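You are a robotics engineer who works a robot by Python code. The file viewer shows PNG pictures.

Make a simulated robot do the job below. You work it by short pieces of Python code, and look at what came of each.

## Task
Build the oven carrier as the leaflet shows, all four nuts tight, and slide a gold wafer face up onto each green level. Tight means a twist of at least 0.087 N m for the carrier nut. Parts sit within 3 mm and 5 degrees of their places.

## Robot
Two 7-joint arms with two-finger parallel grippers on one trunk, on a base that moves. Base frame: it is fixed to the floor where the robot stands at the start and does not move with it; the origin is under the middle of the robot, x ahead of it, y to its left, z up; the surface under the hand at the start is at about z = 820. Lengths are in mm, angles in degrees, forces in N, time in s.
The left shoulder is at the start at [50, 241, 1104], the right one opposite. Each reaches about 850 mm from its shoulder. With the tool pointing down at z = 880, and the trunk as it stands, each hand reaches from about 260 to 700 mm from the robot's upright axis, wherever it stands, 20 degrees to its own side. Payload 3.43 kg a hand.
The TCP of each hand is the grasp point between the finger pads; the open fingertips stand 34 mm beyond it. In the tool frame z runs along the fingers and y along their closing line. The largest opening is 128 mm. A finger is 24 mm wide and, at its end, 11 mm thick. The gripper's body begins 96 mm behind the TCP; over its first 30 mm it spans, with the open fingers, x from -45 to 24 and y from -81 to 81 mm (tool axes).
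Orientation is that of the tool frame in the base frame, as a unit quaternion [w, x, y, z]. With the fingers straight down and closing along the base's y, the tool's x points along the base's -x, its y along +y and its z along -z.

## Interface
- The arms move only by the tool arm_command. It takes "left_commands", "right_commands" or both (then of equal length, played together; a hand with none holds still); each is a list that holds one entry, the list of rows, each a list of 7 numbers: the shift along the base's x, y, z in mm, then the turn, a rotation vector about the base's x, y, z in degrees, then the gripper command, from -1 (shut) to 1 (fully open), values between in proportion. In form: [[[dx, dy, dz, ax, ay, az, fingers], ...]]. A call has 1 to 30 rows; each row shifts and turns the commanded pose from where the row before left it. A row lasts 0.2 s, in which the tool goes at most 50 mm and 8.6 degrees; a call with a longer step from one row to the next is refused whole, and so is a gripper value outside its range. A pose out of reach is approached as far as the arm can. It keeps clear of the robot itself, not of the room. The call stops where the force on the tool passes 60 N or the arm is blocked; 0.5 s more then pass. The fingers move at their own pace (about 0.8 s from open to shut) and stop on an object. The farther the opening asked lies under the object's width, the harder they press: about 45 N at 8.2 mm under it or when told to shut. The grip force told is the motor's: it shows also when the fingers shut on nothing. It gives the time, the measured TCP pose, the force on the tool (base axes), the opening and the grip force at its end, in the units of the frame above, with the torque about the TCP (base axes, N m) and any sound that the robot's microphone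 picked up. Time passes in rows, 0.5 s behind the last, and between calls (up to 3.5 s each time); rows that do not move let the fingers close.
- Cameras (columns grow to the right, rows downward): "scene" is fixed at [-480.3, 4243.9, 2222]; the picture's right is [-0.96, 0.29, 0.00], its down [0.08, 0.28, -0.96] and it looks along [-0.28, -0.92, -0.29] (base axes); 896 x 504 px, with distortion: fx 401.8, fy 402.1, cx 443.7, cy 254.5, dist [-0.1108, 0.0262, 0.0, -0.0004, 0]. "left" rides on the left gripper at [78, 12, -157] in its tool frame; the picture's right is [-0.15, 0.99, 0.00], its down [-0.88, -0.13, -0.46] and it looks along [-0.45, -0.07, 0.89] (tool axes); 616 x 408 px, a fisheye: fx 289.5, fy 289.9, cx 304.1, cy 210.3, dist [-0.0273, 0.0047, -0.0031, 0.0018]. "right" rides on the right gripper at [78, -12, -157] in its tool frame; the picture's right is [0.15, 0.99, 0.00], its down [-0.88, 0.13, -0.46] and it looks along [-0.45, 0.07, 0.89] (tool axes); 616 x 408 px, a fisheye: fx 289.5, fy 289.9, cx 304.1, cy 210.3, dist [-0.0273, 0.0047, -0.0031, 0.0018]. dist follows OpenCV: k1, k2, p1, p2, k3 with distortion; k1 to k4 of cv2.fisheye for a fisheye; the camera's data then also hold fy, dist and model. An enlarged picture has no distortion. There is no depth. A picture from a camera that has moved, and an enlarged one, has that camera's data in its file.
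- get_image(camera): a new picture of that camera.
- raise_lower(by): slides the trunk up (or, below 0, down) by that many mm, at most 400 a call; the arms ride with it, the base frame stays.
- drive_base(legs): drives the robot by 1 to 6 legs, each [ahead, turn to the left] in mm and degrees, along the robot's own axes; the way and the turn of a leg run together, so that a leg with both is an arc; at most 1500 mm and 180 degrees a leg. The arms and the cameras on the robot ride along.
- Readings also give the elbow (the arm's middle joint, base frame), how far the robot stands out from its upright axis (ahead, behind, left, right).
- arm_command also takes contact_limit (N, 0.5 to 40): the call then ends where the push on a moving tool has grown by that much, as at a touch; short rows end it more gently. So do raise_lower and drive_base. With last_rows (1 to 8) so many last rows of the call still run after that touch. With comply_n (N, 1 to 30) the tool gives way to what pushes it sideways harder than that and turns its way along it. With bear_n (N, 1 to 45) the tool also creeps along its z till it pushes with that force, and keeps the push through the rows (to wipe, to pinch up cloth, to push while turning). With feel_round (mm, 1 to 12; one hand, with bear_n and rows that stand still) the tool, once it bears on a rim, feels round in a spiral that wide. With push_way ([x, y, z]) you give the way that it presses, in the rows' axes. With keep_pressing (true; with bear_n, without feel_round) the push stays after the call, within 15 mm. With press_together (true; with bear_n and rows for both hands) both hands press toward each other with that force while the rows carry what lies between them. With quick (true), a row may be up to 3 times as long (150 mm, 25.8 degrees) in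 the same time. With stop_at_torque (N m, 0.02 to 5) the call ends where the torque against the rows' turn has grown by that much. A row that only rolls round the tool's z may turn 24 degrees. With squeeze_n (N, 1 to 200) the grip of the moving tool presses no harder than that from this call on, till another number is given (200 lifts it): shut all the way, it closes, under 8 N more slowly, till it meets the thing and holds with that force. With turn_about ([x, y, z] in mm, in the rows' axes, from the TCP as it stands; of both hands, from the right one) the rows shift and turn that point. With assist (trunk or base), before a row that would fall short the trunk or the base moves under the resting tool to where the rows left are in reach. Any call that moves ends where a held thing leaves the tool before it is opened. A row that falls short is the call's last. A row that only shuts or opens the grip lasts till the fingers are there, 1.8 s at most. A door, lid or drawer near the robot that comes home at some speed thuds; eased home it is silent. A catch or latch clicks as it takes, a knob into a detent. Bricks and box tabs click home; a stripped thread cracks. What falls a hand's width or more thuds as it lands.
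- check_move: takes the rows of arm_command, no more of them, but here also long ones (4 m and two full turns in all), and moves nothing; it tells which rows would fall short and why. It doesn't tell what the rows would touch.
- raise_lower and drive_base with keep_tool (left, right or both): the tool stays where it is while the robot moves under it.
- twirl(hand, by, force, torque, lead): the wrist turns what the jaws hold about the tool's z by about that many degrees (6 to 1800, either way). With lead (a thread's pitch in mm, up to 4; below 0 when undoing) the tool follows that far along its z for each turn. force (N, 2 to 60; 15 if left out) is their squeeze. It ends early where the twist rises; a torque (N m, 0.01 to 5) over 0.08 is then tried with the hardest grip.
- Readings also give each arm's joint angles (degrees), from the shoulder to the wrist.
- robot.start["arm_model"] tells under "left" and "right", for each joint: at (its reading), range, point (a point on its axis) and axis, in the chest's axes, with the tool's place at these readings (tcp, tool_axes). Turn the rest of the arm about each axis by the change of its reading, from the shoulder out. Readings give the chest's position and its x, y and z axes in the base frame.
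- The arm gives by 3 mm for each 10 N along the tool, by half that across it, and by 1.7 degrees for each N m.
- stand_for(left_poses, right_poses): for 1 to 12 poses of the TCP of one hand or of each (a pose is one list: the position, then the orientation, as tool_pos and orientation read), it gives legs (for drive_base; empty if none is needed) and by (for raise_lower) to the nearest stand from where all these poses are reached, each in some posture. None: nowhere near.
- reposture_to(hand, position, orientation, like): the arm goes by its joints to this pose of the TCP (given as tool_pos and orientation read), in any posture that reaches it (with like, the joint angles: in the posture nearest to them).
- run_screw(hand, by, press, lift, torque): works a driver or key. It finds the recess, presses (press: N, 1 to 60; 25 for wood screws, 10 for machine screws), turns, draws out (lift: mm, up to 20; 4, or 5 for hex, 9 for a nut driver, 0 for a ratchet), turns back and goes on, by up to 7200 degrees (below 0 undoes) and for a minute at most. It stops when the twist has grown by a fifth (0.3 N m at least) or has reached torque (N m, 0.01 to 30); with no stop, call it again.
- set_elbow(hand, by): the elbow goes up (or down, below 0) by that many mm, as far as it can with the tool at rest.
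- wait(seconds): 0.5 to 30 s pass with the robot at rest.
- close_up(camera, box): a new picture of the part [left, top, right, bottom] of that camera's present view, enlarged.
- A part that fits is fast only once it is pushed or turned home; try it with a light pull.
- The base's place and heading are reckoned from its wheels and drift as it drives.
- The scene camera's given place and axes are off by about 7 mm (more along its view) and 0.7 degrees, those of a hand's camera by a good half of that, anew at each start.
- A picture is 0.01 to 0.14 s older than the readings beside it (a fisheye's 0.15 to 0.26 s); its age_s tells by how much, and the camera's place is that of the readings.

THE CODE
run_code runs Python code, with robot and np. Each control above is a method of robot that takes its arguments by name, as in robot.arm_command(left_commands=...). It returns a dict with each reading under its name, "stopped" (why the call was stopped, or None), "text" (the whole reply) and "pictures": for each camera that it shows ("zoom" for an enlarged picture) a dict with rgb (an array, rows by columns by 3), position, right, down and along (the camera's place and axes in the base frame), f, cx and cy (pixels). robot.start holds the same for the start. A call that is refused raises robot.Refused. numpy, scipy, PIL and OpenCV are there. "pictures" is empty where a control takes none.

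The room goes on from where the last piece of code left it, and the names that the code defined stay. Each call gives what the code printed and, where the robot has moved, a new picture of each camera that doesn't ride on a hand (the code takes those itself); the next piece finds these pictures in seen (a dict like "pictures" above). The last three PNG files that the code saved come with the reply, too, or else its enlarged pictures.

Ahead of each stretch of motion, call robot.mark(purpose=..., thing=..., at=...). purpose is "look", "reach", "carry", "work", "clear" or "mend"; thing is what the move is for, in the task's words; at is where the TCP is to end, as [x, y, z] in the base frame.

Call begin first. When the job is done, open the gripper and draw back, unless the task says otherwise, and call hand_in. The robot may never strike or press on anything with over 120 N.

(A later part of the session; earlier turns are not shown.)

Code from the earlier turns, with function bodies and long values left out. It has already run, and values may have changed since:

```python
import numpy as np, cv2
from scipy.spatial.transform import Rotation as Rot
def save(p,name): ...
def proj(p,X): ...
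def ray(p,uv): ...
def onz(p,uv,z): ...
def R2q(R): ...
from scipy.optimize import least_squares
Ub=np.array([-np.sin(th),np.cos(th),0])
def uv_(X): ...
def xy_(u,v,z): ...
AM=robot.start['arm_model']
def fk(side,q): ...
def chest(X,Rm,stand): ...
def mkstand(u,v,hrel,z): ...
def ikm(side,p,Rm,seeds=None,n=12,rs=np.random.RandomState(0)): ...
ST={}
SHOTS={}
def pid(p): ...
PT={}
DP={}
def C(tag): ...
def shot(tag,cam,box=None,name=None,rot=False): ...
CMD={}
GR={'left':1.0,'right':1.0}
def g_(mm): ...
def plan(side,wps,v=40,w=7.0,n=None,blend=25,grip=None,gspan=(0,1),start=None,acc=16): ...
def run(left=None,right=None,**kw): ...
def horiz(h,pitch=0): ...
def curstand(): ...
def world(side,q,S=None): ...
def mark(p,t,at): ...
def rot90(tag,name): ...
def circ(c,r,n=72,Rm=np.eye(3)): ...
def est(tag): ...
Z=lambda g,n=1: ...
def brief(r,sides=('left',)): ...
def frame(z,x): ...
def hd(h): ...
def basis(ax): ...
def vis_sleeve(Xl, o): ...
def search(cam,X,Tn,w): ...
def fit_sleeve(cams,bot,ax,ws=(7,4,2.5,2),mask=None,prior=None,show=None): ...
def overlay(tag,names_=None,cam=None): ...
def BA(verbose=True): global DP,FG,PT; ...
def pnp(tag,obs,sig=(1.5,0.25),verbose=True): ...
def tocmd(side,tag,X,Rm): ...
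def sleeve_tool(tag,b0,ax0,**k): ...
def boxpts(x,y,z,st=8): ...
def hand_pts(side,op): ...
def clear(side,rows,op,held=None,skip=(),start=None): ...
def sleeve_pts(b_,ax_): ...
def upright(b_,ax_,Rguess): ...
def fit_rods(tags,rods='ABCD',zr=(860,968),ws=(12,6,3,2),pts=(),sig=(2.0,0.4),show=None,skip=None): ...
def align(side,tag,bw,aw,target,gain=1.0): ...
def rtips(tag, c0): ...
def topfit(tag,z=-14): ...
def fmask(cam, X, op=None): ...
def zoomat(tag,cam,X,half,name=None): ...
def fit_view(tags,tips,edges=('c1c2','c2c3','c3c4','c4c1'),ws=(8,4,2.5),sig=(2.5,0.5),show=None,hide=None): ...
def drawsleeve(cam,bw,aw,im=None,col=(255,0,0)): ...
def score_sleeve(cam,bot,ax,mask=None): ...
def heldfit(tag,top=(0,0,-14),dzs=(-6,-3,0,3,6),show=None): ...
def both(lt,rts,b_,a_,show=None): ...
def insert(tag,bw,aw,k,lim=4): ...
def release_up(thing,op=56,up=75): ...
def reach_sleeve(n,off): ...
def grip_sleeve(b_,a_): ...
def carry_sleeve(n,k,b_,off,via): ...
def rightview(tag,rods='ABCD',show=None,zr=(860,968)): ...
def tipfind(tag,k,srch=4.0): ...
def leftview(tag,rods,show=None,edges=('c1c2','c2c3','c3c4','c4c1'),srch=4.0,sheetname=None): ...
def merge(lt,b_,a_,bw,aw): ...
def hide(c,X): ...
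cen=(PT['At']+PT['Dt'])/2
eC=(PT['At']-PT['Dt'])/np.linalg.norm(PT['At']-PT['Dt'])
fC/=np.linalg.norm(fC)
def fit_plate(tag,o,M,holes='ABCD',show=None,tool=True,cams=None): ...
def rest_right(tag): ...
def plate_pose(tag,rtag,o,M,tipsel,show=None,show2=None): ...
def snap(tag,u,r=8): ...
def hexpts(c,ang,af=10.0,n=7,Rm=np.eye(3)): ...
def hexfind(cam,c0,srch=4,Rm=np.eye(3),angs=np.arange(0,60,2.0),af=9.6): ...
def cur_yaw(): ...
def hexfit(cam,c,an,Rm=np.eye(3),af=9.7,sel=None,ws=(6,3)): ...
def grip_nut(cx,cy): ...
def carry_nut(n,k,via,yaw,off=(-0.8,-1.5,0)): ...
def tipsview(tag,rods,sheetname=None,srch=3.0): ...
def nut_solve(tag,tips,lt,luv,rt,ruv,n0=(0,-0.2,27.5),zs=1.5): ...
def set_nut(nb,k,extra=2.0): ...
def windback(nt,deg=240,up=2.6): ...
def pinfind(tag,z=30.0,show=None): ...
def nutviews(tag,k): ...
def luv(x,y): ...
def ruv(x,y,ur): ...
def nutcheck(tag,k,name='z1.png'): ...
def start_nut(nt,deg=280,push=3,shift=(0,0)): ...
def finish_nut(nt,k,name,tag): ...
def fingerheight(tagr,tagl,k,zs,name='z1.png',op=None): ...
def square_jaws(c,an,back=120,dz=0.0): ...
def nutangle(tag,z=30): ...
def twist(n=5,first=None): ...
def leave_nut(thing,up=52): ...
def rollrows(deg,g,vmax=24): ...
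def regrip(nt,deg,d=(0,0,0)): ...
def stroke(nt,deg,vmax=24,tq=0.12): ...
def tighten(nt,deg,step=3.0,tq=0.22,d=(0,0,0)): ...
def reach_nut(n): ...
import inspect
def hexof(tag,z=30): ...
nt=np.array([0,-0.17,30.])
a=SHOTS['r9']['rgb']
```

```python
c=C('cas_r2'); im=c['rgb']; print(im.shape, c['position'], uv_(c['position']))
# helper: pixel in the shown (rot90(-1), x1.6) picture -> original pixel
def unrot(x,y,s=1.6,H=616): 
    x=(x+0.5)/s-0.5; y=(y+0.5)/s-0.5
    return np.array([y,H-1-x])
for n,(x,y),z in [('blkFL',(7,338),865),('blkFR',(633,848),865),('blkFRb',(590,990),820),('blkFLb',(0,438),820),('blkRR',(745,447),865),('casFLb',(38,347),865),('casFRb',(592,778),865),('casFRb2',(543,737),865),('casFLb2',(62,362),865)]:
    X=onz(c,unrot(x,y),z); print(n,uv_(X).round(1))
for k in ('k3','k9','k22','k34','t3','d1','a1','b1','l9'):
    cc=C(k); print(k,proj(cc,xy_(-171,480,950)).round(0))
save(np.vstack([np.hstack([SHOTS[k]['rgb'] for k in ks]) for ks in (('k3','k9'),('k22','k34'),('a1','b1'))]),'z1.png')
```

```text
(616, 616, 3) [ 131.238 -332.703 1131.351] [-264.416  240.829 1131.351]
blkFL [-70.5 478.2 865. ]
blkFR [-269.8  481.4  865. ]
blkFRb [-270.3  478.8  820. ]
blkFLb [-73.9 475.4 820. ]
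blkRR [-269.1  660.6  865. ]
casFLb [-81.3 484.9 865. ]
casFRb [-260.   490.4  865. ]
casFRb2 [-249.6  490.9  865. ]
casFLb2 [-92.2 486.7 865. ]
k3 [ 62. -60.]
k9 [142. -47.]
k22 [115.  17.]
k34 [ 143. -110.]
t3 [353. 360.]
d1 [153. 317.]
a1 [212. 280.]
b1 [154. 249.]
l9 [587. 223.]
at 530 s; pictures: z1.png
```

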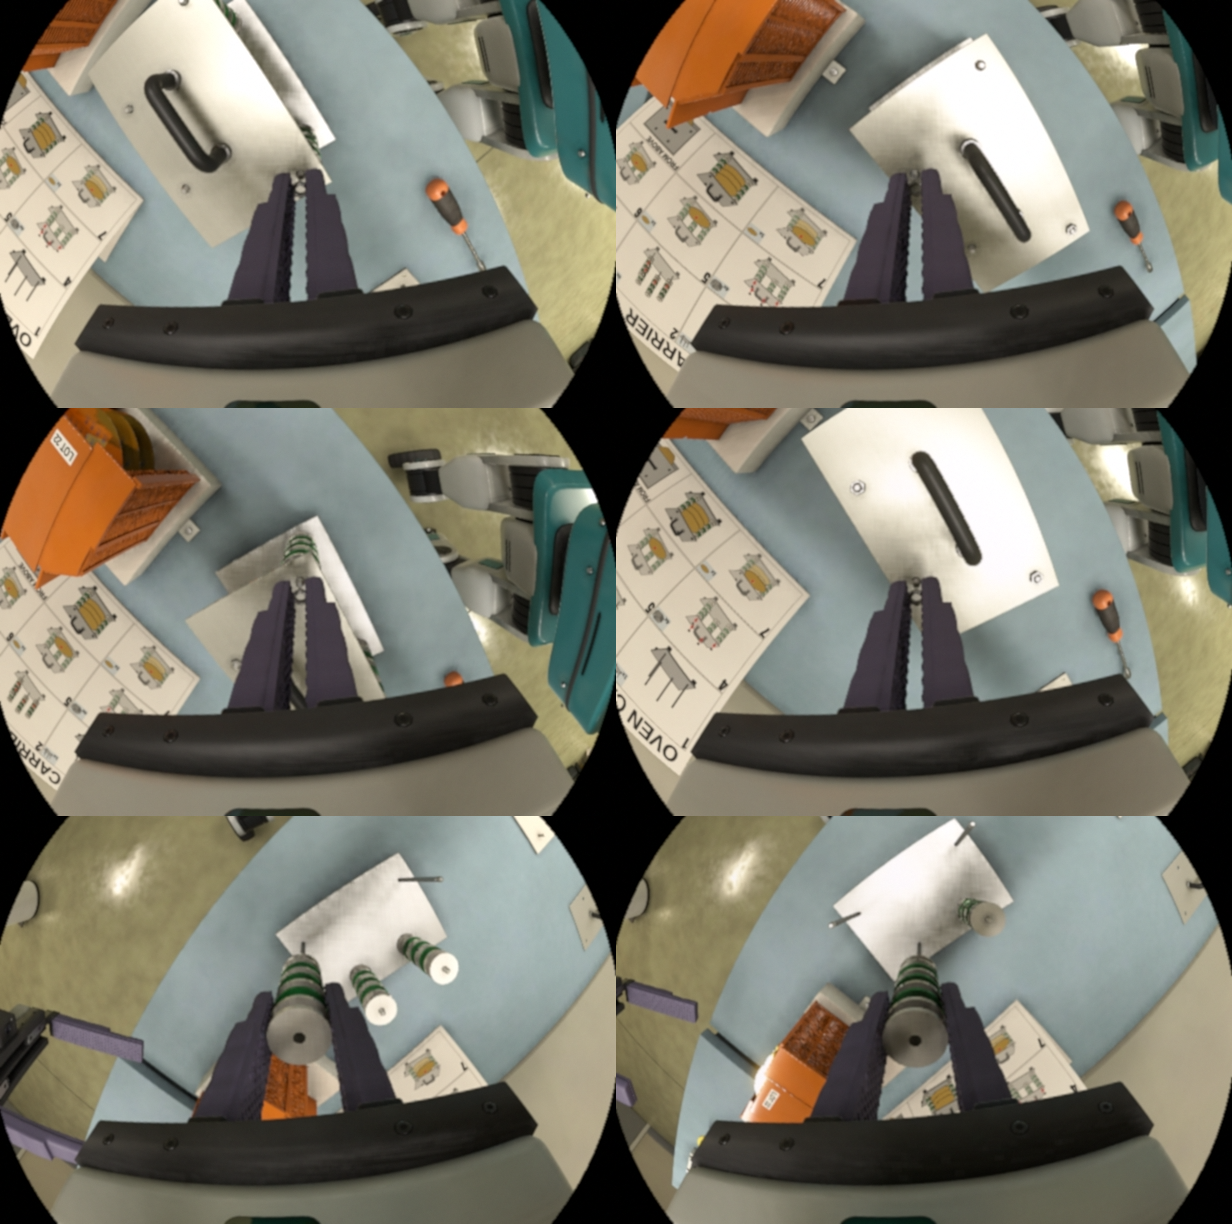

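```python
c=C('cas_r2')
rims={'top':[(158,118),(170,158),(205,192),(270,235),(350,272),(430,298),(500,312),(560,316),(600,313)],
'mid':[(149,183),(158,215),(200,270),(270,325),(350,365),(430,393),(500,406),(560,409)],
'bot':[(140,255),(150,295),(190,352),(260,408),(340,455),(420,483),(500,496),(545,496)]}
W={}
def fitw(c,pts,x0,r=75):
    def f(x):
        X=np.array([onz(c,p,x[2]) for p in pts]); return np.hypot(X[:,0]-x[0],X[:,1]-x[1])-r
    return least_squares(f,x0)
for k,z in (('top',975),('mid',945),('bot',915)):
    s=fitw(c,[unrot(*p) for p in rims[k]],np.r_[xy_(-171,545,0)[:2],z]); W[k]=s.x; print(k,uv_(s.x).round(1),s.fun.round(2))
ims=[]
for t in ('cas_r2','k22'):
    cc=C(t); im=cc['rgb'].copy()
    for k in W:
        for u in proj(cc,circ(W[k],75,90)): cv2.circle(im,(int(round(u[0])),int(round(u[1]))),0,(0,255,255),-1)
    ims.append(im)
save(cv2.resize(ims[1][:250,:300],None,fx=4,fy=4,interpolation=cv2.INTER_CUBIC),'z1.png')
# bench edge
for t in ('a1','b1','d1','k22','k9','k3'):
    cc=C(t); us=np.linspace(-100,450,40); X=np.array([xy_(u,309,820) for u in us]); q,nn,ok,gm=search(cc,X,np.tile(Ub,(40,1)),10)
    P=np.array([uv_(onz(cc,p,820)) for p in q[ok]]); print(t,[(int(p[0]),round(p[1],1)) for p in P[::3]])
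```

```text
top [-169.1  549.7  972.7] [-0.7   1.02  0.19 -0.28 -0.38 -0.13  0.06  0.08  0.13]
mid [-172.6  545.1  948.8] [ 0.21 -0.16 -0.36  0.34 -0.01  0.17 -0.17 -0.03]
bot [-171.8  545.3  919.6] [-0.16  0.17  0.29 -0.59  0.33  0.03 -0.17  0.1 ]
a1 [(-99, np.float64(311.2)), (-57, np.float64(311.1)), (-15, np.float64(311.4)), (26, np.float64(311.0)), (69, np.float64(310.5)), (111, np.float64(309.8)), (153, np.float64(309.8))]
b1 [(-99, np.float64(310.5)), (-57, np.float64(310.5)), (-15, np.float64(309.9)), (26, np.float64(309.9)), (69, np.float64(309.9)), (111, np.float64(309.4))]
d1 [(-99, np.float64(311.1)), (-57, np.float64(311.5)), (-15, np.float64(310.4)), (27, np.float64(310.4)), (69, np.float64(310.3)), (111, np.float64(309.9)), (153, np.float64(309.8)), (196, np.float64(309.0)), (238, np.float64(309.0)), (280, np.float64(308.2))]
k22 [(-43, np.float64(311.0)), (-1, np.float64(310.0)), (41, np.float64(309.7)), (83, np.float64(297.8)), (125, np.float64(309.0)), (168, np.float64(308.3)), (210, np.float64(308.2)), (252, np.float64(308.6)), (295, np.float64(307.7)), (337, np.float64(307.6)), (380, np.float64(306.6)), (422, np.float64(307.0))]
k9 [(55, np.float64(310.6)), (97, np.float64(309.4)), (139, np.float64(309.8)), (181, np.float64(309.4)), (224, np.float64(309.0)), (266, np.float64(309.0)), (309, np.float64(306.5)), (359, np.float64(290.5)), (394, np.float64(307.4)), (436, np.float64(307.3))]
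k3 [(139, np.float64(310.4)), (182, np.float64(311.1)), (224, np.float64(310.4)), (266, np.float64(309.7)), (308, np.float64(309.8)), (351, np.float64(310.2)), (393, np.float64(309.4)), (435, np.float64(309.4))]
at 530 s; pictures: z1.png
```

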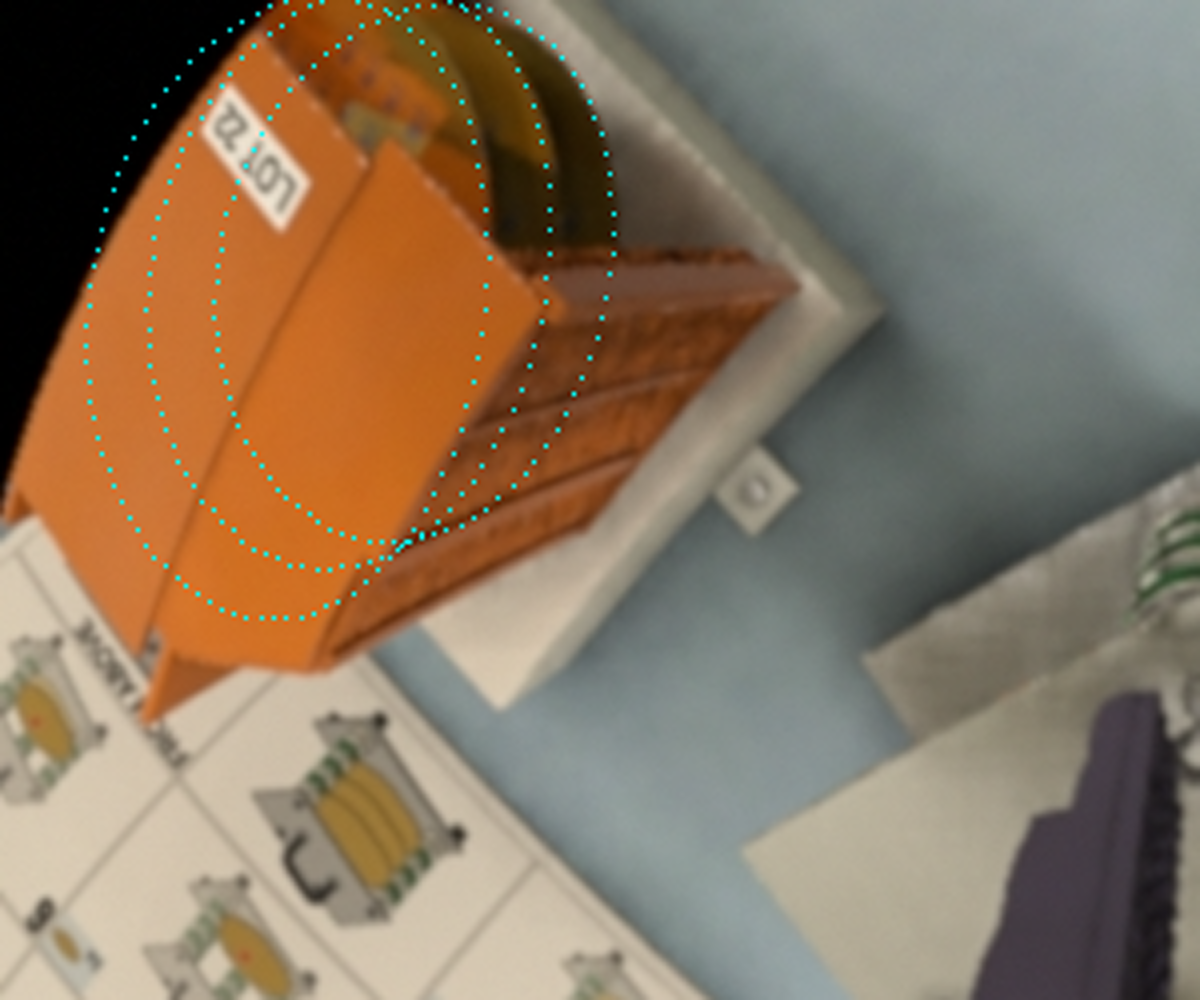

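```python
def rimobs(cam,c,r,angs,w):
    a=np.radians(angs); D_=np.stack([np.cos(a),np.sin(a),0*a],1); X=np.array(c)+r*D_; Tn=np.stack([-D_[:,1],D_[:,0],0*a],1)
    q,nn,ok,gm=search(cam,X,Tn,w); return D_[ok],q[ok],nn[ok]
x=np.array([*xy_(-171.5,546,0)[:2],919.3,947.8,976.3,75.])
hb=-20.8+180
for w in (5,3,2):
    O=[]
    for i in range(3):
        O.append((i,C('cas_r2'),*rimobs(C('cas_r2'),[x[0],x[1],x[2+i]],x[5],hb+np.linspace(-65,38,40),w)))
        O.append((i,C('k22'),*rimobs(C('k22'),[x[0],x[1],x[2+i]],x[5],hb+np.linspace(-42,5,14),w*0.6)))
    s=least_squares(lambda x:np.concatenate([((proj(cc,np.array([x[0],x[1],x[2+i]])+x[5]*D_)-q)*nn).sum(1) for i,cc,D_,q,nn in O]),x,loss='cauchy',f_scale=0.5); x=s.x
    print(uv_([x[0],x[1],0]).round(1),x[2:].round(2),np.median(np.abs(s.fun)).round(2),len(s.fun))
WC=x.copy()
print('cen',uv_(np.r_[cen[:2],0]),'fC',np.degrees(np.arctan2(fC[1],fC[0])),'robot',uv_([*curstand()[:2],0]),curstand(),ST['chest position'])
print(AM['right']['point'],AM['right']['tcp'])
print({k:v for k,v in ST.items() if 'stand' in k or 'trunk' in k})
```

```text
[-171.4  544.6    0. ] [919.86 947.15 975.81  74.27] 0.17 160
[-171.4  544.5    0. ] [920.02 947.21 975.88  74.22] 0.2 159
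[-171.5  544.5    0. ] [920.11 947.27 975.92  74.33] 0.16 151
cen [130.028 464.092   0.   ] fC -31.78494224896715 robot [328.581 101.001   0.   ] (211.1, 271.3, -44.9, 1203.2) [213.4, 270.4, 1203.2]
[[50.0, -176.8, 0.0], [50.0, -241.2, 0.0], [127.4, -275.4, 38.6], [312.2, -337.2, 136.1], [360.6, -266.6, 184.0], [429.9, -95.5, 270.8], [429.9, -95.5, 215.8]] [429.9, -95.4, 34.8]
{'trunk travel left (down, up)': [-374.0, 27.0], 'stands out': [483.0, 280.0, 394.0, 581.0]}
at 530 s; pictures: none, as the robot has not moved
```

```python
import time
WZ=[919.4,947.8,976.2]; wc=xy_(-171.5,545,0); hCas=-21.5; hCar=-31.8; DG=20; LG=75-DG+34
home=np.r_[cen[:2],0]+14.8*np.r_[fC[:2],0]
def dirv(h): return np.array([np.cos(np.radians(h)),np.sin(np.radians(h)),0])
def wposes(dl):
    out=[]
    T=lambda c,h,z:(np.r_[c[:2],z]-LG*dirv(h),horiz(h))
    for zc,zk in ((WZ[0],880),(WZ[2],940)):
        out+=[T(wc,hCas+dl,zc),T(wc-165*dirv(hCas),hCas+dl,zc),T(home-125*dirv(hCar),hCar+dl,zk),T(home,hCar+dl,zk)]
    return out
for p,_ in wposes(8): print(uv_(p).round(0))
q0=np.array(ST['right_joint angles']); lo,hi=np.array(AM['right']['range']).T
def evalstand(S,dl,verbose=False):
    q=q0; mm=1e9; qs=[]
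    for p,Rm in wposes(dl):
        a,b=chest(p,Rm,S); q,e,m=ikm('right',a,b,seeds=[q])[0]; qs.append(q)
        if e>1.5: m=-e
        m=min(m,abs(q[5])-5,q[3]-25); mm=min(mm,m)
        if verbose: print(uv_(p).round(0),q.round(0),round(e,1),round(m),'elbow',uv_(world('right',q,S)[2][3]).round(0),'wrist(chest)',fk('right',q)[2][5].round(0))
    return mm
t0=time.time(); res=[]
for u in (180,280,380):
    for v in (-150,-250,-330):
        for h in (-24,0):
            for z in (1200,1100):
                res.append((round(evalstand(mkstand(u,v,h,z),8)),u,v,h,z))
print(time.time()-t0); print(sorted(res,reverse=True))
```

```text
[-183.  457.  919.]
[-181.  292.  919.]
[156. 267. 880.]
[132. 390. 880.]
[-183.  457.  976.]
[-181.  292.  976.]
[156. 267. 940.]
[132. 390. 940.]
52.89584040641785
[(17, 180, -150, 0, 1200), (11, 380, -150, -24, 1100), (9, 180, -150, -24, 1100), (6, 380, -250, 0, 1100), (5, 380, -150, 0, 1200), (5, 180, -150, 0, 1100), (3, 180, -250, 0, 1100), (-2, 280, -150, 0, 1200), (-2, 280, -150, -24, 1100), (-3, 280, -250, 0, 1100), (-3, 180, -250, 0, 1200), (-3, 180, -330, 0, 1200), (-4, 180, -250, -24, 1100), (-9, 280, -250, -24, 1100), (-13, 380, -150, 0, 1100), (-13, 280, -250, 0, 1200), (-29, 280, -150, 0, 1100), (-62, 380, -250, 0, 1200), (-64, 180, -330, -24, 1200), (-68, 280, -330, -24, 1100), (-70, 180, -330, -24, 1100), (-85, 380, -330, 0, 1100), (-108, 280, -330, 0, 1100), (-114, 380, -330, 0, 1200), (-121, 380, -330, -24, 1200), (-129, 280, -330, 0, 1200), (-156, 180, -330, 0, 1100), (-158, 380, -250, -24, 1100), (-163, 380, -150, -24, 1200), (-206, 280, -150, -24, 1200), (-211, 380, -330, -24, 1100), (-213, 380, -250, -24, 1200), (-253, 280, -250, -24, 1200), (-258, 180, -150, -24, 1200), (-301, 280, -330, -24, 1200), (-304, 180, -250, -24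, 1200)]
at 530 s; pictures: none, as the robot has not moved
```

```python
def mkfk(side):
    m=AM[side]; P0=np.array(m['point'],float); A0=np.array(m['axis'],float); A0/=np.linalg.norm(A0,axis=1)[:,None]; at=np.array(m['at'],float); tcp=np.array(m['tcp'],float); TA=np.array(m['tool_axes']).T
    K=[np.array([[0,-a[2],a[1]],[a[2],0,-a[0]],[-a[1],a[0],0]]) for a in A0]; K2=[k@k for k in K]; I3=np.eye(3)
    def f(q):
        th=np.radians(q-at); s,c=np.sin(th),1-np.cos(th); R_=I3; t=np.zeros(3); P=np.empty((7,3)); A=np.empty((7,3))
        for i in range(7):
            P[i]=R_@P0[i]+t; A[i]=R_@A0[i]; M=I3+s[i]*K[i]+c[i]*K2[i]; t=t+R_@(P0[i]-M@P0[i]); R_=R_@M
        return R_@tcp+t,R_@TA,P,A
    return f
FK={s:mkfk(s) for s in ('left','right')}
def dls(side,q,p,Rm,it=6,kn=0.3):
    lo,hi=np.array(AM[side]['range']).T; mid=(lo+hi)/2; half=(hi-lo)/2; q=np.array(q,float)
    for i in range(it):
        P,Q,pts_,A=FK[side](q); E=Rm@Q.T; w=0.5*np.array([E[2,1]-E[1,2],E[0,2]-E[2,0],E[1,0]-E[0,1]])
        e=np.r_[p-P,200*w]; J=np.vstack([np.cross(A,P-pts_).T,200*A.T])*np.pi/180
        Jp=J.T@np.linalg.inv(J@J.T+0.01*np.eye(6)); g=-kn*20*((q-mid)/half)**3
        dq=Jp@e+(np.eye(7)-Jp@J)@g*(i<it-2); q=np.clip(q+dq*min(1,15/max(np.abs(dq).max(),1e-9)),lo+1,hi-1)
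    P,Q,pts_,A=FK[side](q); E=Rm@Q.T; w=0.5*np.array([E[2,1]-E[1,2],E[0,2]-E[2,0],E[1,0]-E[0,1]])
    return q,np.linalg.norm(np.r_[p-P,200*w])
def follow(side,q,poses,S,step=40,verbose=False,kn=0.3):
    lo,hi=np.array(AM[side]['range']).T; P,Q,_,_=FK[side](np.array(q,float)); out=[]; mm=1e9; m6=1e9; trav=0
    for p,Rm in poses:
        a,b=chest(p,Rm,S); rvv=Rot.from_matrix(b@Q.T).as_rotvec(); n=int(max(np.linalg.norm(a-P)/step,np.degrees(np.linalg.norm(rvv))/8))+1
        for k in range(1,n+1):
            q1,e=dls(side,q,P+(a-P)*k/n,Rot.from_rotvec(rvv*k/n).as_matrix()@Q,it=5,kn=kn); trav+=np.abs(q1-q).max(); q=q1
            m=np.minimum(q-lo,hi-q).min() if e<1.5 else -e; mm=min(mm,m); m6=min(m6,abs(q[5]))
        P,Q=a,b; out.append(q)
        if verbose: print(uv_(p).round(0),q.round(0),round(e,1),'elbow',uv_(world(side,q,S)[2][3]).round(0),'wrist(chest)',FK[side](q)[2][5].round(0))
    return mm,m6,min(o[3] for o in out),trav
def wpath(dl):
    w=wposes(dl); return [w[1],w[0],w[1],w[2],w[3],w[2],w[5],w[4],w[5],w[6],w[7]]
t0=time.time(); res=[]
for u in (150,230,310,390):
    for v in (-130,-200,-270):
        for h in (-24,0,12):
            for z in (1200,1120):
                res.append((*np.round(follow('right',q0,wpath(8),mkstand(u,v,h,z),step=60)).astype(int).tolist(),u,v,h,z))
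print(time.time()-t0)
for r_ in sorted(res,key=lambda r:-min(r[0],r[1],r[2]-15))[:25]: print(r_)
```

```text
10.483125448226929
(7, 6, 67, 529, 150, -200, -24, 1120)
(17, 6, 77, 505, 150, -270, 0, 1120)
(9, 6, 89, 672, 150, -270, 12, 1120)
(5, 5, 92, 596, 150, -200, 0, 1120)
(9, 5, 66, 579, 310, -270, 12, 1120)
(11, 3, 85, 477, 150, -130, -24, 1120)
(5, 3, 87, 643, 230, -200, 0, 1120)
(21, 3, 67, 466, 230, -270, 12, 1200)
(24, 3, 39, 549, 310, -200, -24, 1120)
(17, 3, 54, 547, 310, -270, 0, 1120)
(19, 2, 61, 473, 150, -270, 0, 1200)
(17, 2, 75, 503, 230, -200, 0, 1200)
(6, 2, 75, 581, 310, -200, 0, 1120)
(15, 2, 34, 508, 310, -270, 0, 1200)
(11, 2, 45, 511, 390, -130, -24, 1120)
(6, 2, 56, 577, 390, -200, 0, 1120)
(11, 1, 71, 459, 150, -130, -24, 1200)
(17, 1, 78, 468, 150, -200, 0, 1200)
(20, 1, 58, 527, 230, -200, -24, 1120)
(21, 1, 54, 476, 230, -270, 0, 1200)
(17, 1, 69, 548, 230, -270, 0, 1120)
(9, 1, 80, 600, 230, -270, 12, 1120)
(4, 1, 51, 501, 310, -130, -24, 1200)
(11, 1, 66, 497, 310, -130, -24, 1120)
(15, 1, 51, 469, 310, -270, 12, 1200)
at 530 s; pictures: none, as the robot has not moved
```

```python
print('elbow now',uv_(world('right',q0)[2][3]).round(0),ST['right_elbow'] if 'right_elbow' in ST else [k for k in ST])
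for S_ in ((230,-200,0,1203),(260,-200,-10,1203),(230,-200,-20,1203)):
    for kn in (0.05,):
        print(S_,kn); print(follow('right',q0,wpath(8),mkstand(*S_),verbose=True,kn=kn))
def P7(p,Rm): return [float(x) for x in np.r_[p,R2q(Rm)]]
r=robot.stand_for(right_poses=[P7(*w) for w in wposes(8)]); print(r['text'])
```

```text
elbow now [-128. -148. 1098.] [-181.0, -65.8, 1099.0]
(230, -200, 0, 1203) 0.05
[-181.  292.  919.] [-23.  27.  18. 105. -54.  16.  -5.] 0.0 elbow [-157. -237.  943.] wrist(chest) [ 258. -441. -284.]
[-183.  457.  919.] [ 12.  29.   0.  74. -57.  15.  -5.] 0.0 elbow [-163.  -73.  943.] wrist(chest) [ 423. -443. -284.]
[-181.  292.  919.] [-23.  27.  17. 105. -53.  15.  -6.] 0.0 elbow [-159. -238.  944.] wrist(chest) [ 258. -441. -284.]
[156. 267. 880.] [-29. -22.  -4. 104. -46.  16. -80.] 72.3 elbow [ 106. -272.  942.] wrist(chest) [ 214. -125. -354.]
[132. 390. 880.] [ -3. -22.   4.  88. -24.   7. -96.] 56.6 elbow [ 104. -143.  914.] wrist(chest) [ 353. -134. -339.]
[156. 267. 880.] [ -28.  -22.  -10.  103.  -12.   13. -110.] 40.1 elbow [ 108. -268.  941.] wrist(chest) [ 221.  -95. -343.]
[-181.  292.  976.] [-30.  44.  15. 114.  28.   3. -72.] 0.0 elbow [-231. -241. 1003.] wrist(chest) [ 258. -441. -227.]
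[-183.  457.  976.] [ 15.  47. -17.  84.  28.   2. -70.] 0.0 elbow [-233.  -77.  998.] wrist(chest) [ 423. -443. -227.]
[-181.  292.  976.] [-30.  44.  15. 114.  27.   3. -71.] 0.0 elbow [-231. -241. 1003.] wrist(chest) [ 258. -441. -227.]
[156. 267. 940.] [ -31.  -22.  -15.  114.  -22.    4. -104.] 51.5 elbow [ 110. -283.  949.] wrist(chest) [ 215.  -94. -290.]
[132. 390. 940.] [ -4. -22.  -1.  98. -24.  -4. -97.] 54.7 elbow [ 105. -148.  915.] wrist(chest) [ 353. -129. -282.]
(np.float64(-72.30826779801485), np.float64(0.07835902675325038), np.float64(74.49760945996468), np.float64(531.0210435250485))
(260, -200, -10, 1203) 0.05
[-181.  292.  919.] [ -8.  34.   2.  95. -50.  16.  -6.] 0.0 elbow [-154. -237.  945.] wrist(chest) [ 335. -419. -284.]
[-183.  457.  919.] [ 28.  24. -10.  59. -53.  22. -12.] 0.0 elbow [-132.  -64.  961.] wrist(chest) [ 498. -392. -284.]
[-181.  292.  919.] [ -8.  34.   2.  95. -49.  16.  -7.] 0.0 elbow [-155. -237.  946.] wrist(chest) [ 335. -419. -284.]
[156. 267. 880.] [-26. -22.  -9. 101. -60.  13. -64.] 57.3 elbow [ 149. -277.  937.] wrist(chest) [ 231.  -95. -348.]
[132. 390. 880.] [  1. -22.  -1.  81. -43.   6. -76.] 51.6 elbow [ 124. -148.  916.] wrist(chest) [ 369.  -93. -340.]
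[156. 267. 880.] [-25. -22. -13. 100. -35.   9. -86.] 30.8 elbow [ 150. -272.  935.] wrist(chest) [ 237.  -73. -338.]
[-181.  292.  976.] [ -8.  51.  -6. 104.   7.   4. -48.] 0.0 elbow [-220. -242. 1005.] wrist(chest) [ 335. -419. -227.]
[-183.  457.  976.] [ 36.  41. -38.  69.   6.   8. -44.] 0.0 elbow [-206.  -75. 1017.] wrist(chest) [ 498. -392. -227.]
[-181.  292.  976.] [ -8.  51.  -6. 104.   7.   4. -49.] 0.0 elbow [-220. -242. 1005.] wrist(chest) [ 335. -419. -227.]
[156. 267. 940.] [-26. -22. -20. 111. -45.  -2. -76.] 19.6 elbow [ 153. -276.  938.] wrist(chest) [ 239.  -61. -274.]
[132. 390. 940.] [  1. -22. -11.  92. -45.  -8. -68.] 13.6 elbow [ 127. -148.  917.] wrist(chest) [ 369.  -62. -269.]
(np.float64(-57.31792349239315), np.float64(0.2965083642195447), np.float64(58.607345605324845), np.float64(552.4173605275364))
(230, -200, -20, 1203) 0.05
[-181.  292.  919.] [  7.  32. -18.  92. -53.  11.  -4.] 0.0 elbow [-180. -241.  941.] wrist(chest) [ 393. -326. -284.]
[-183.  457.  919.] [ 38.  11. -18.  48. -54.  23. -18.] 0.0 elbow [-132.  -62.  974.] wrist(chest) [ 549. -272. -284.]
[-181.  292.  919.] [  7.  32. -18.  92. -53.  11.  -4.] 0.0 elbow [-180. -241.  941.] wrist(chest) [ 393. -326. -284.]
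[156. 267. 880.] [ -6.  -5. -47.  91. -96. -29.  -2.] 0.0 elbow [  32. -236.  896.] wrist(chest) [ 239.   21. -323.]
[132. 390. 880.] [ 16. -11. -43.  67. -93. -27.   7.] 0.0 elbow [  23. -118.  918.] wrist(chest) [ 362.   40. -323.]
[156. 267. 880.] [ -3.  -3. -50.  91. -93. -33.  -2.] 0.0 elbow [  18. -229.  894.] wrist(chest) [ 239.   21. -323.]
[-181.  292.  976.] [ 14.  45. -29. 101. -33.  -1. -11.] 0.0 elbow [-239. -241.  989.] wrist(chest) [ 393. -326. -227.]
[-183.  457.  976.] [ 43.  23. -40.  60. -35.   9. -14.] 0.0 elbow [-190.  -76. 1003.] wrist(chest) [ 549. -272. -227.]
[-181.  292.  976.] [ 14.  45. -29. 101. -33.  -1. -10.] 0.0 elbow [-239. -241.  989.] wrist(chest) [ 393. -326. -227.]
[156. 267. 940.] [  1.  -0. -55. 102. -73. -40. -20.] 0.0 elbow [  -3. -211.  894.] wrist(chest) [ 239.   21. -263.]
[132. 390. 940.] [ 20.  -8. -49.  79. -68. -33. -14.] 0.0 elbow [  -1. -109.  920.] wrist(chest) [ 362.   40. -263.]
(np.float64(11.688443682281104), np.float64(0.55167198339078), np.float64(47.545130384457266), np.float64(509.06120182765494))
legs: [[0.0, -90.0], [-75.0, 0.0], [0.0, 105.0]]
by: 0.0
at 530 s; pictures: scene
```

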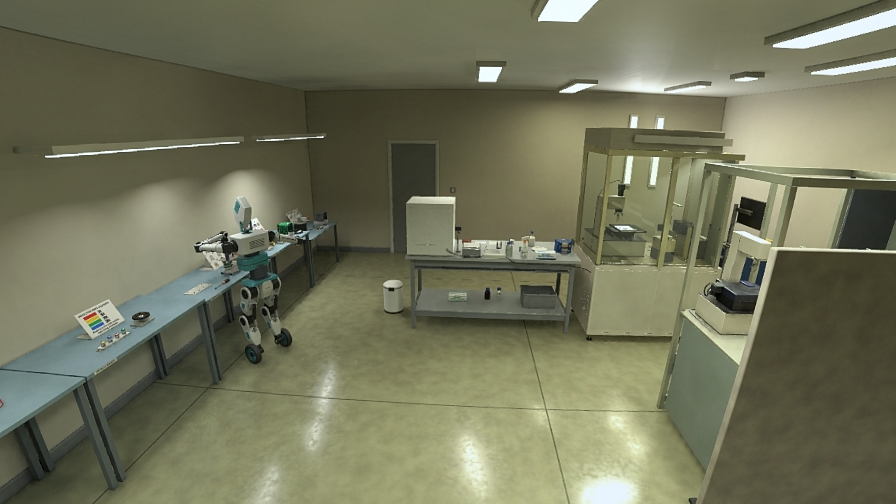

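```python
def arc(S,L,th,z=None):
    x,y,h,z0=S; a=np.radians(th); ch=L if abs(a)<1e-6 else 2*L/a*np.sin(a/2); hh=np.radians(h)+a/2
    return (x+ch*np.cos(hh),y+ch*np.sin(hh),h+th,z0 if z is None else z)
S1=curstand()
for L,th,z in ((-330,36,1203),(-330,36,1120),(-350,42,1120),(-350,30,1120),(-380,42,1120),(-380,42,1060),(-380,48,1120)):
    S=arc(S1,L,th,z); print((L,th,z),uv_([S[0],S[1],0]).round(0),round(S[2]+20.8),np.round(follow('right',q0,wpath(8),S,kn=0.15)))
print(follow('right',q0,wpath(8),arc(S1,-360,40,1120),kn=0.15,verbose=True))
```

```text
(-330, 36, 1203) [ 363. -222.    0.] 12 [ -8.   1.  51. 450.]
(-330, 36, 1120) [ 363. -222.    0.] 12 [ -4.   1.  67. 567.]
(-350, 42, 1120) [ 347. -241.    0.] 18 [-15.   2.  69. 547.]
(-350, 30, 1120) [ 383. -241.    0.] 6 [  8.   3.  51. 577.]
(-380, 42, 1120) [ 349. -270.    0.] 18 [  1.   5.  61. 561.]
(-380, 42, 1060) [ 349. -270.    0.] 18 [-39.  11.  68. 533.]
(-380, 48, 1120) [ 329. -268.    0.] 24 [-36.  11.  68. 505.]
[-181.  292.  919.] [-31.  31.  56.  94. -59.  34.  14.] 0.0 elbow [ -66. -205.  894.] wrist(chest) [ 142. -627. -201.]
[-183.  457.  919.] [  3.  46.  31.  64. -61.  32.   8.] 0.0 elbow [-79. -46. 914.] wrist(chest) [ 300. -675. -201.]
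[-181.  292.  919.] [-31.  31.  56.  94. -59.  34.  14.] 0.0 elbow [ -66. -205.  894.] wrist(chest) [ 142. -627. -201.]
[156. 267. 880.] [-25.  32. -14. 130. -64. -49.  -7.] 0.0 elbow [ -43. -183.  870.] wrist(chest) [ 221. -256. -240.]
[132. 390. 880.] [ -4.  35. -13. 111. -50. -42.  -9.] 0.0 elbow [-34. -88. 864.] wrist(chest) [ 332. -312. -240.]
[156. 267. 880.] [-24.  32. -15. 130. -64. -50.  -7.] 0.0 elbow [ -45. -181.  871.] wrist(chest) [ 221. -256. -240.]
[-181.  292.  976.] [-39.  37.  59. 100. -58.  29.  24.] 0.0 elbow [ -96. -217.  929.] wrist(chest) [ 142. -627. -144.]
[-183.  457.  976.] [ -3.  55.  29.  71. -59.  25.  19.] 0.0 elbow [-111.  -59.  948.] wrist(chest) [ 300. -675. -144.]
[-181.  292.  976.] [-37.  37.  60. 100. -61.  30.  25.] 0.0 elbow [ -93. -214.  924.] wrist(chest) [ 142. -627. -144.]
[156. 267. 940.] [-15.  50. -23. 140. -51. -67.  -8.] 0.0 elbow [ -97. -109.  916.] wrist(chest) [ 221. -256. -180.]
[132. 390. 940.] [  3.  50. -20. 119. -37. -54.  -9.] 0.0 elbow [-79. -46. 915.] wrist(chest) [ 332. -312. -180.]
(np.float64(-2.9849471662586904), np.float64(4.250200290964228), np.float64(63.76135083746371), np.float64(558.1250195303354))
at 530 s; pictures: none, as the robot has not moved
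```

```python
res=[]
for L in (-340,-380,-420):
    for th in (30,38,46,54):
        for z in (1203,1160,1120):
            S=arc(S1,L,th,z); a=follow('right',q0,wpath(8),S,kn=0.2,step=50); res.append((round(a[0]),round(a[1]),round(a[2]),round(a[3]),L,th,z,uv_([S[0],S[1],0])[:2].round(0).tolist()))
for r_ in sorted(res,key=lambda r:-min(r[0],r[2]-35))[:14]: print(r_)
b=sorted(res,key=lambda r:-min(r[0],r[2]-35))[0]; follow('right',q0,wpath(8),arc(S1,*b[4:7]),kn=0.2,verbose=True)
```

```text
(13, 2, 47, 511, -340, 30, 1160, [382.0, -231.0])
(14, 1, 47, 523, -380, 38, 1160, [362.0, -271.0])
(12, 1, 47, 528, -420, 46, 1160, [336.0, -308.0])
(9, 2, 60, 506, -340, 38, 1160, [358.0, -231.0])
(7, 1, 55, 582, -340, 30, 1120, [382.0, -231.0])
(5, 2, 59, 500, -420, 54, 1160, [308.0, -303.0])
(4, 3, 55, 588, -380, 38, 1120, [362.0, -271.0])
(15, 1, 38, 618, -420, 38, 1120, [365.0, -310.0])
(13, 2, 37, 595, -380, 30, 1120, [388.0, -270.0])
(1, 0, 55, 574, -420, 46, 1120, [336.0, -308.0])
(8, 0, 34, 493, -340, 30, 1203, [382.0, -231.0])
(3, 0, 34, 503, -380, 38, 1203, [362.0, -271.0])
(-9, 0, 34, 505, -420, 46, 1203, [336.0, -308.0])
(-11, 0, 51, 446, -340, 38, 1203, [358.0, -231.0])
[-181.  292.  919.] [-18.  36.  40.  84. -54.  37.   3.] 0.0 elbow [ -52. -197.  925.] wrist(chest) [ 226. -619. -241.]
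[-183.  457.  919.] [ 23.  41.  16.  47. -57.  39.  -6.] 0.0 elbow [-50. -27. 958.] wrist(chest) [ 390. -638. -241.]
[-181.  292.  919.] [-20.  38.  39.  84. -50.  35.   1.] 0.0 elbow [ -58. -201.  930.] wrist(chest) [ 226. -619. -241.]
[156. 267. 880.] [-23.  18. -12. 120. -71. -28.  -8.] 0.0 elbow [  45. -243.  880.] wrist(chest) [ 239. -239. -280.]
[132. 390. 880.] [ -0.  23. -14. 101. -58. -26. -11.] 0.0 elbow [  34. -126.  872.] wrist(chest) [ 359. -276. -280.]
[156. 267. 880.] [-22.  22. -14. 120. -71. -32.  -6.] 0.0 elbow [  29. -235.  884.] wrist(chest) [ 239. -239. -280.]
[-181.  292.  976.] [-24.  42.  42.  91. -54.  31.  14.] 0.0 elbow [ -78. -211.  953.] wrist(chest) [ 226. -619. -184.]
[-183.  457.  976.] [ 20.  48.  11.  58. -56.  32.   6.] 0.0 elbow [-77. -45. 975.] wrist(chest) [ 390. -638. -184.]
[-181.  292.  976.] [-26.  43.  42.  91. -51.  30.  12.] 0.0 elbow [ -82. -214.  958.] wrist(chest) [ 226. -619. -184.]
[156. 267. 940.] [-14.  39. -24. 131. -56. -50. -10.] 0.0 elbow [ -45. -180.  917.] wrist(chest) [ 239. -239. -220.]
[132. 390. 940.] [  7.  38. -25. 111. -43. -42. -12.] 0.0 elbow [-30. -90. 914.] wrist(chest) [ 359. -276. -220.]
at 530 s; pictures: none, as the robot has not moved
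```

```python
p0,R0=CMD['left']; mark('clear','nut 1',p0+[0,0,110]); GR['left']=g_(22)
r=run(left=Z(g_(22),2)+plan('left',[(p0+[0,0,110],None)],v=35,acc=12)+Z(g_(22),2),squeeze_n=200)
shot('l10','left'); shot('r10','right'); rest_right('r10')
u=proj(C('l10'),np.r_[cen[:2],972]+40*np.r_[fC[:2],0]); print(u)
shot('l10z','left',[u[0]-130,u[1]-130,u[0]+130,u[1]+130])
u=proj(C('r10'),np.r_[cen[:2],920]+30*np.r_[fC[:2],0]); shot('r10z','right',[u[0]-85,u[1]-85,u[0]+85,u[1]+85])
save(np.hstack([SHOTS['l10z']['rgb'],np.rot90(SHOTS['r10z']['rgb'],-1)]),'z1.png'); save(SHOTS['l10']['rgb'],'z2.png')
```

```text
left t 532.9 pos [ 522.6   27.7 1118.5] err [-1.1  0.9  0.2] [0.01 0.11 0.14] F [0.16, -0.08, 0.61] M [-0.02, -0.03, 0.0] open 22.0 gf 0.0 q [106.4, 20.6, -81.4, 99.8, 108.0, -101.2, -58.3]
[387.79  136.707]
at 533 s; pictures: scene, z1.png, z2.png
```

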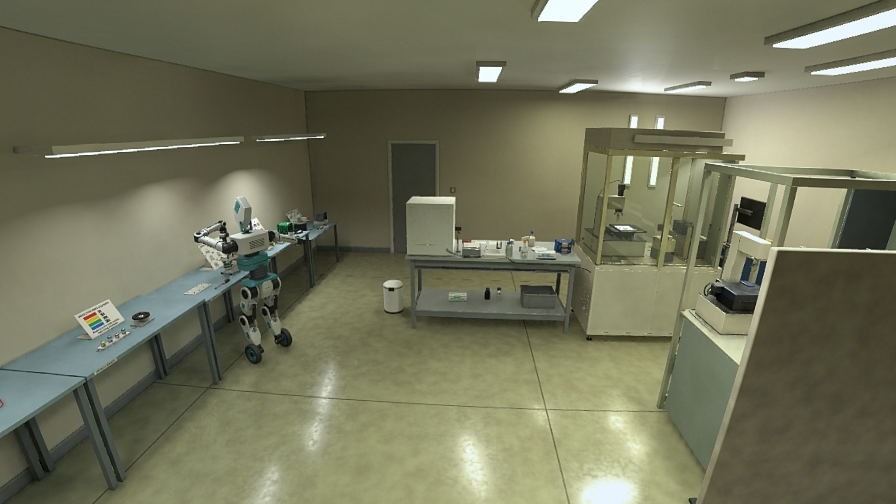

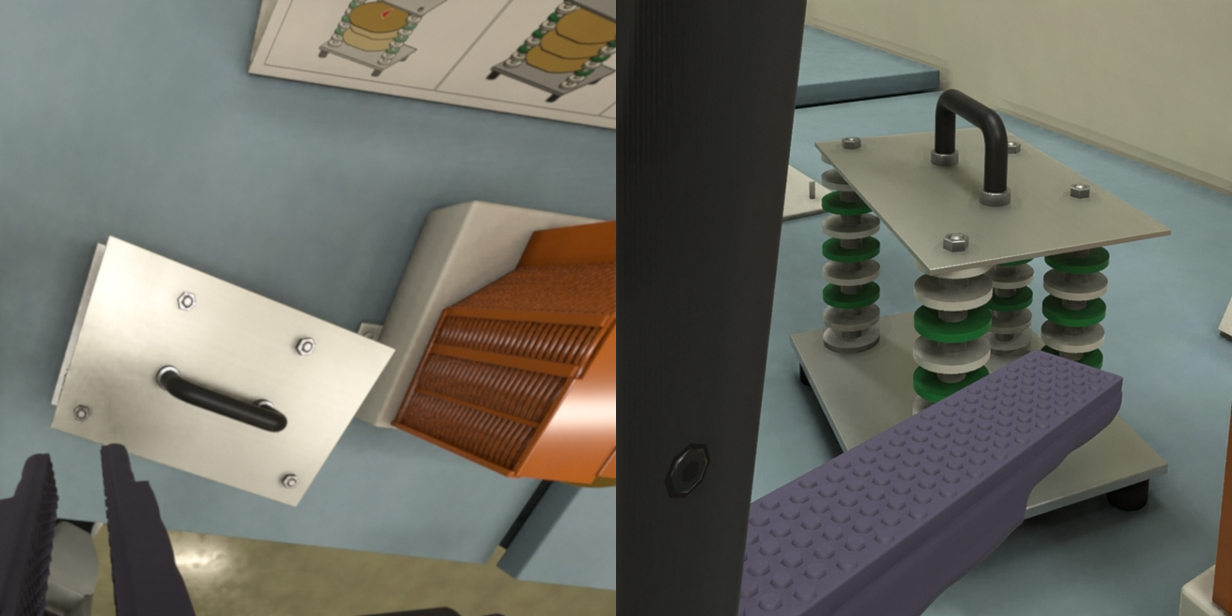

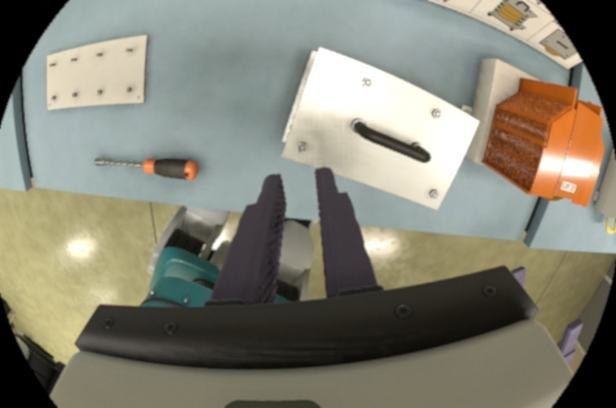

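```python
c=C('l10'); tips=[]
for k in 'ABCD':
    u=proj(c,PT[k+'t']); shot('l10:'+k,'left',[u[0]-28,u[1]-28,u[0]+28,u[1]+28])
save(np.hstack([cv2.resize(overlay('l10:'+k,[k+'t']),(400,400)) for k in 'ABCD']),'z1.png')
shot('leaf6','left',[420,-40,616,156] if False else [420,0,616,196]); save(SHOTS['leaf6']['rgb'],'z2.png')
shot('leaf7','right',[255,0,425,170]); save(cv2.resize(np.ascontiguousarray(np.rot90(SHOTS['leaf7']['rgb'],-1)),None,fx=1.6,fy=1.6,interpolation=cv2.INTER_CUBIC),'z3.png')
```

```text
l10:A At [286.4 319.1]; 
l10:B Bt [281.1 331.1]; 
l10:C Ct [286.8 330.4]; 
l10:D Dt [311.9 313. ];
at 533 s; pictures: z1.png, z2.png, z3.png
```

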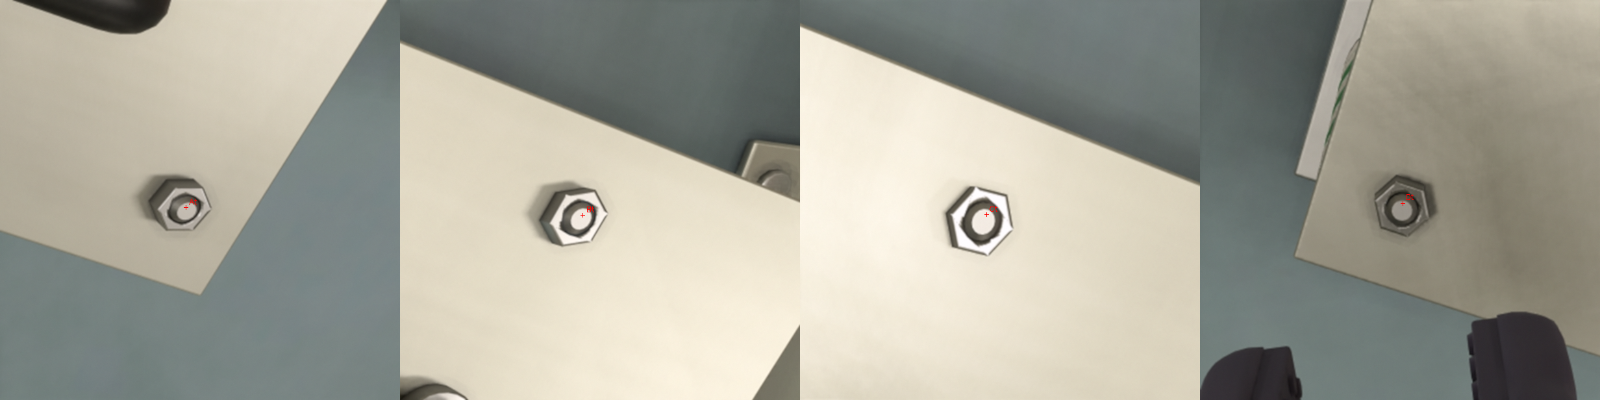

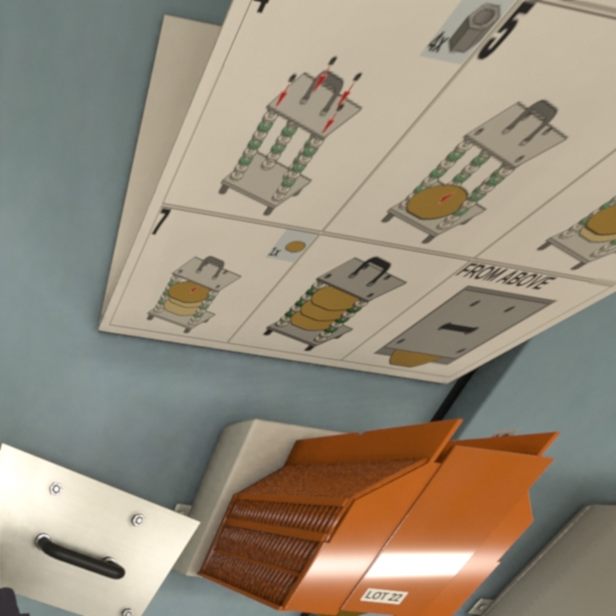

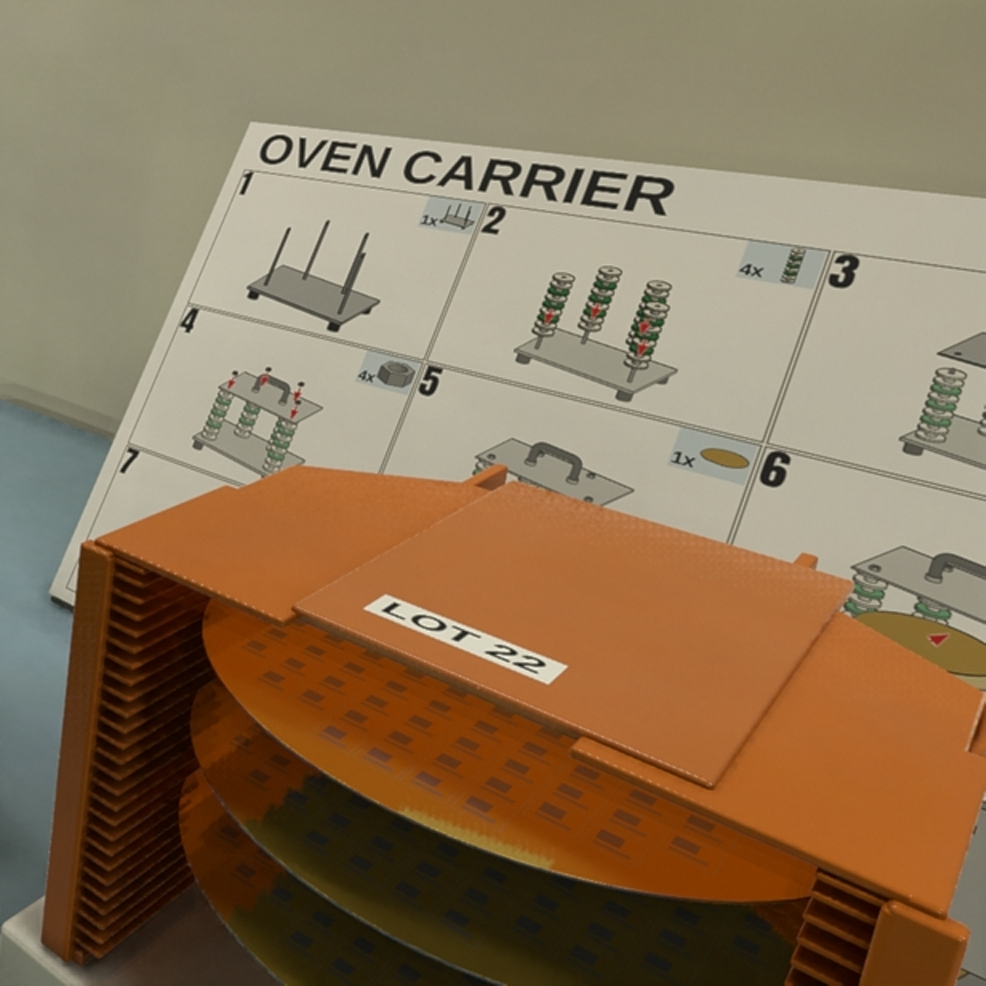

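```python
cz=C('leaf6'); d_=ray(cz,np.array([465,325.])); X=cz['position']+500*(d_[1] if isinstance(d_,tuple) else d_); u=proj(C('l10'),X); print(u)
shot('leaf8','left',[u[0]-32,u[1]-32,u[0]+32,u[1]+32]); save(cv2.resize(SHOTS['leaf8']['rgb'],None,fx=2,fy=2,interpolation=cv2.INTER_CUBIC),'z1.png')
tips=[]
for k in 'ABCD':
    uv,sc,e=tipfind('l10:'+k,k,2.5); print(k,uv.round(1),round(sc,1),round(e,2)); tips.append(('l10:'+k,k+'t',uv))
pnp('l10',tips)
print([ (np.dot(PT[n][:2]-cen[:2],eC[:2]).round(1),np.dot(PT[n][:2]-cen[:2],fC[:2]).round(1)) for n in ('c1','c2','c3','c4','At','Bt','Ct','Dt')])
c=C('l10z')
for n,p in (('qA',(296,506)),('qB',(393,350)),('qC',(110,236)),('qD',(52,427))):
    X=onz(c,np.array(p,float),971.8); print(n,np.dot(X[:2]-cen[:2],eC[:2]).round(1),np.dot(X[:2]-cen[:2],fC[:2]).round(1))
```

```text
[563.841  44.585]
A [287.3 325.2] 23.4 0.06
B [278.5 336.9] 23.6 0.08
C [281.8 341.4] 23.8 0.09
D [310.3 324.2] 23.6 0.1
pnp l10 [ 1.09 -0.62 -0.3   0.05 -0.08 -0.26] res [ 0.  -0.1 -0.1  0.4  0.  -0.4  0.1  0.1]
[(np.float64(104.4), np.float64(-33.3)), (np.float64(104.2), np.float64(109.9)), (np.float64(-104.3), np.float64(110.4)), (np.float64(-104.7), np.float64(-33.6)), (np.float64(82.3), np.float64(-0.0)), (np.float64(42.0), np.float64(86.7)), (np.float64(-42.0), np.float64(86.8)), (np.float64(-82.3), np.float64(0.0))]
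qA 99.3 -17.9
qB 98.8 102.8
qC -98.5 104.5
qD -98.7 -16.7
at 533 s; pictures: z1.png
```

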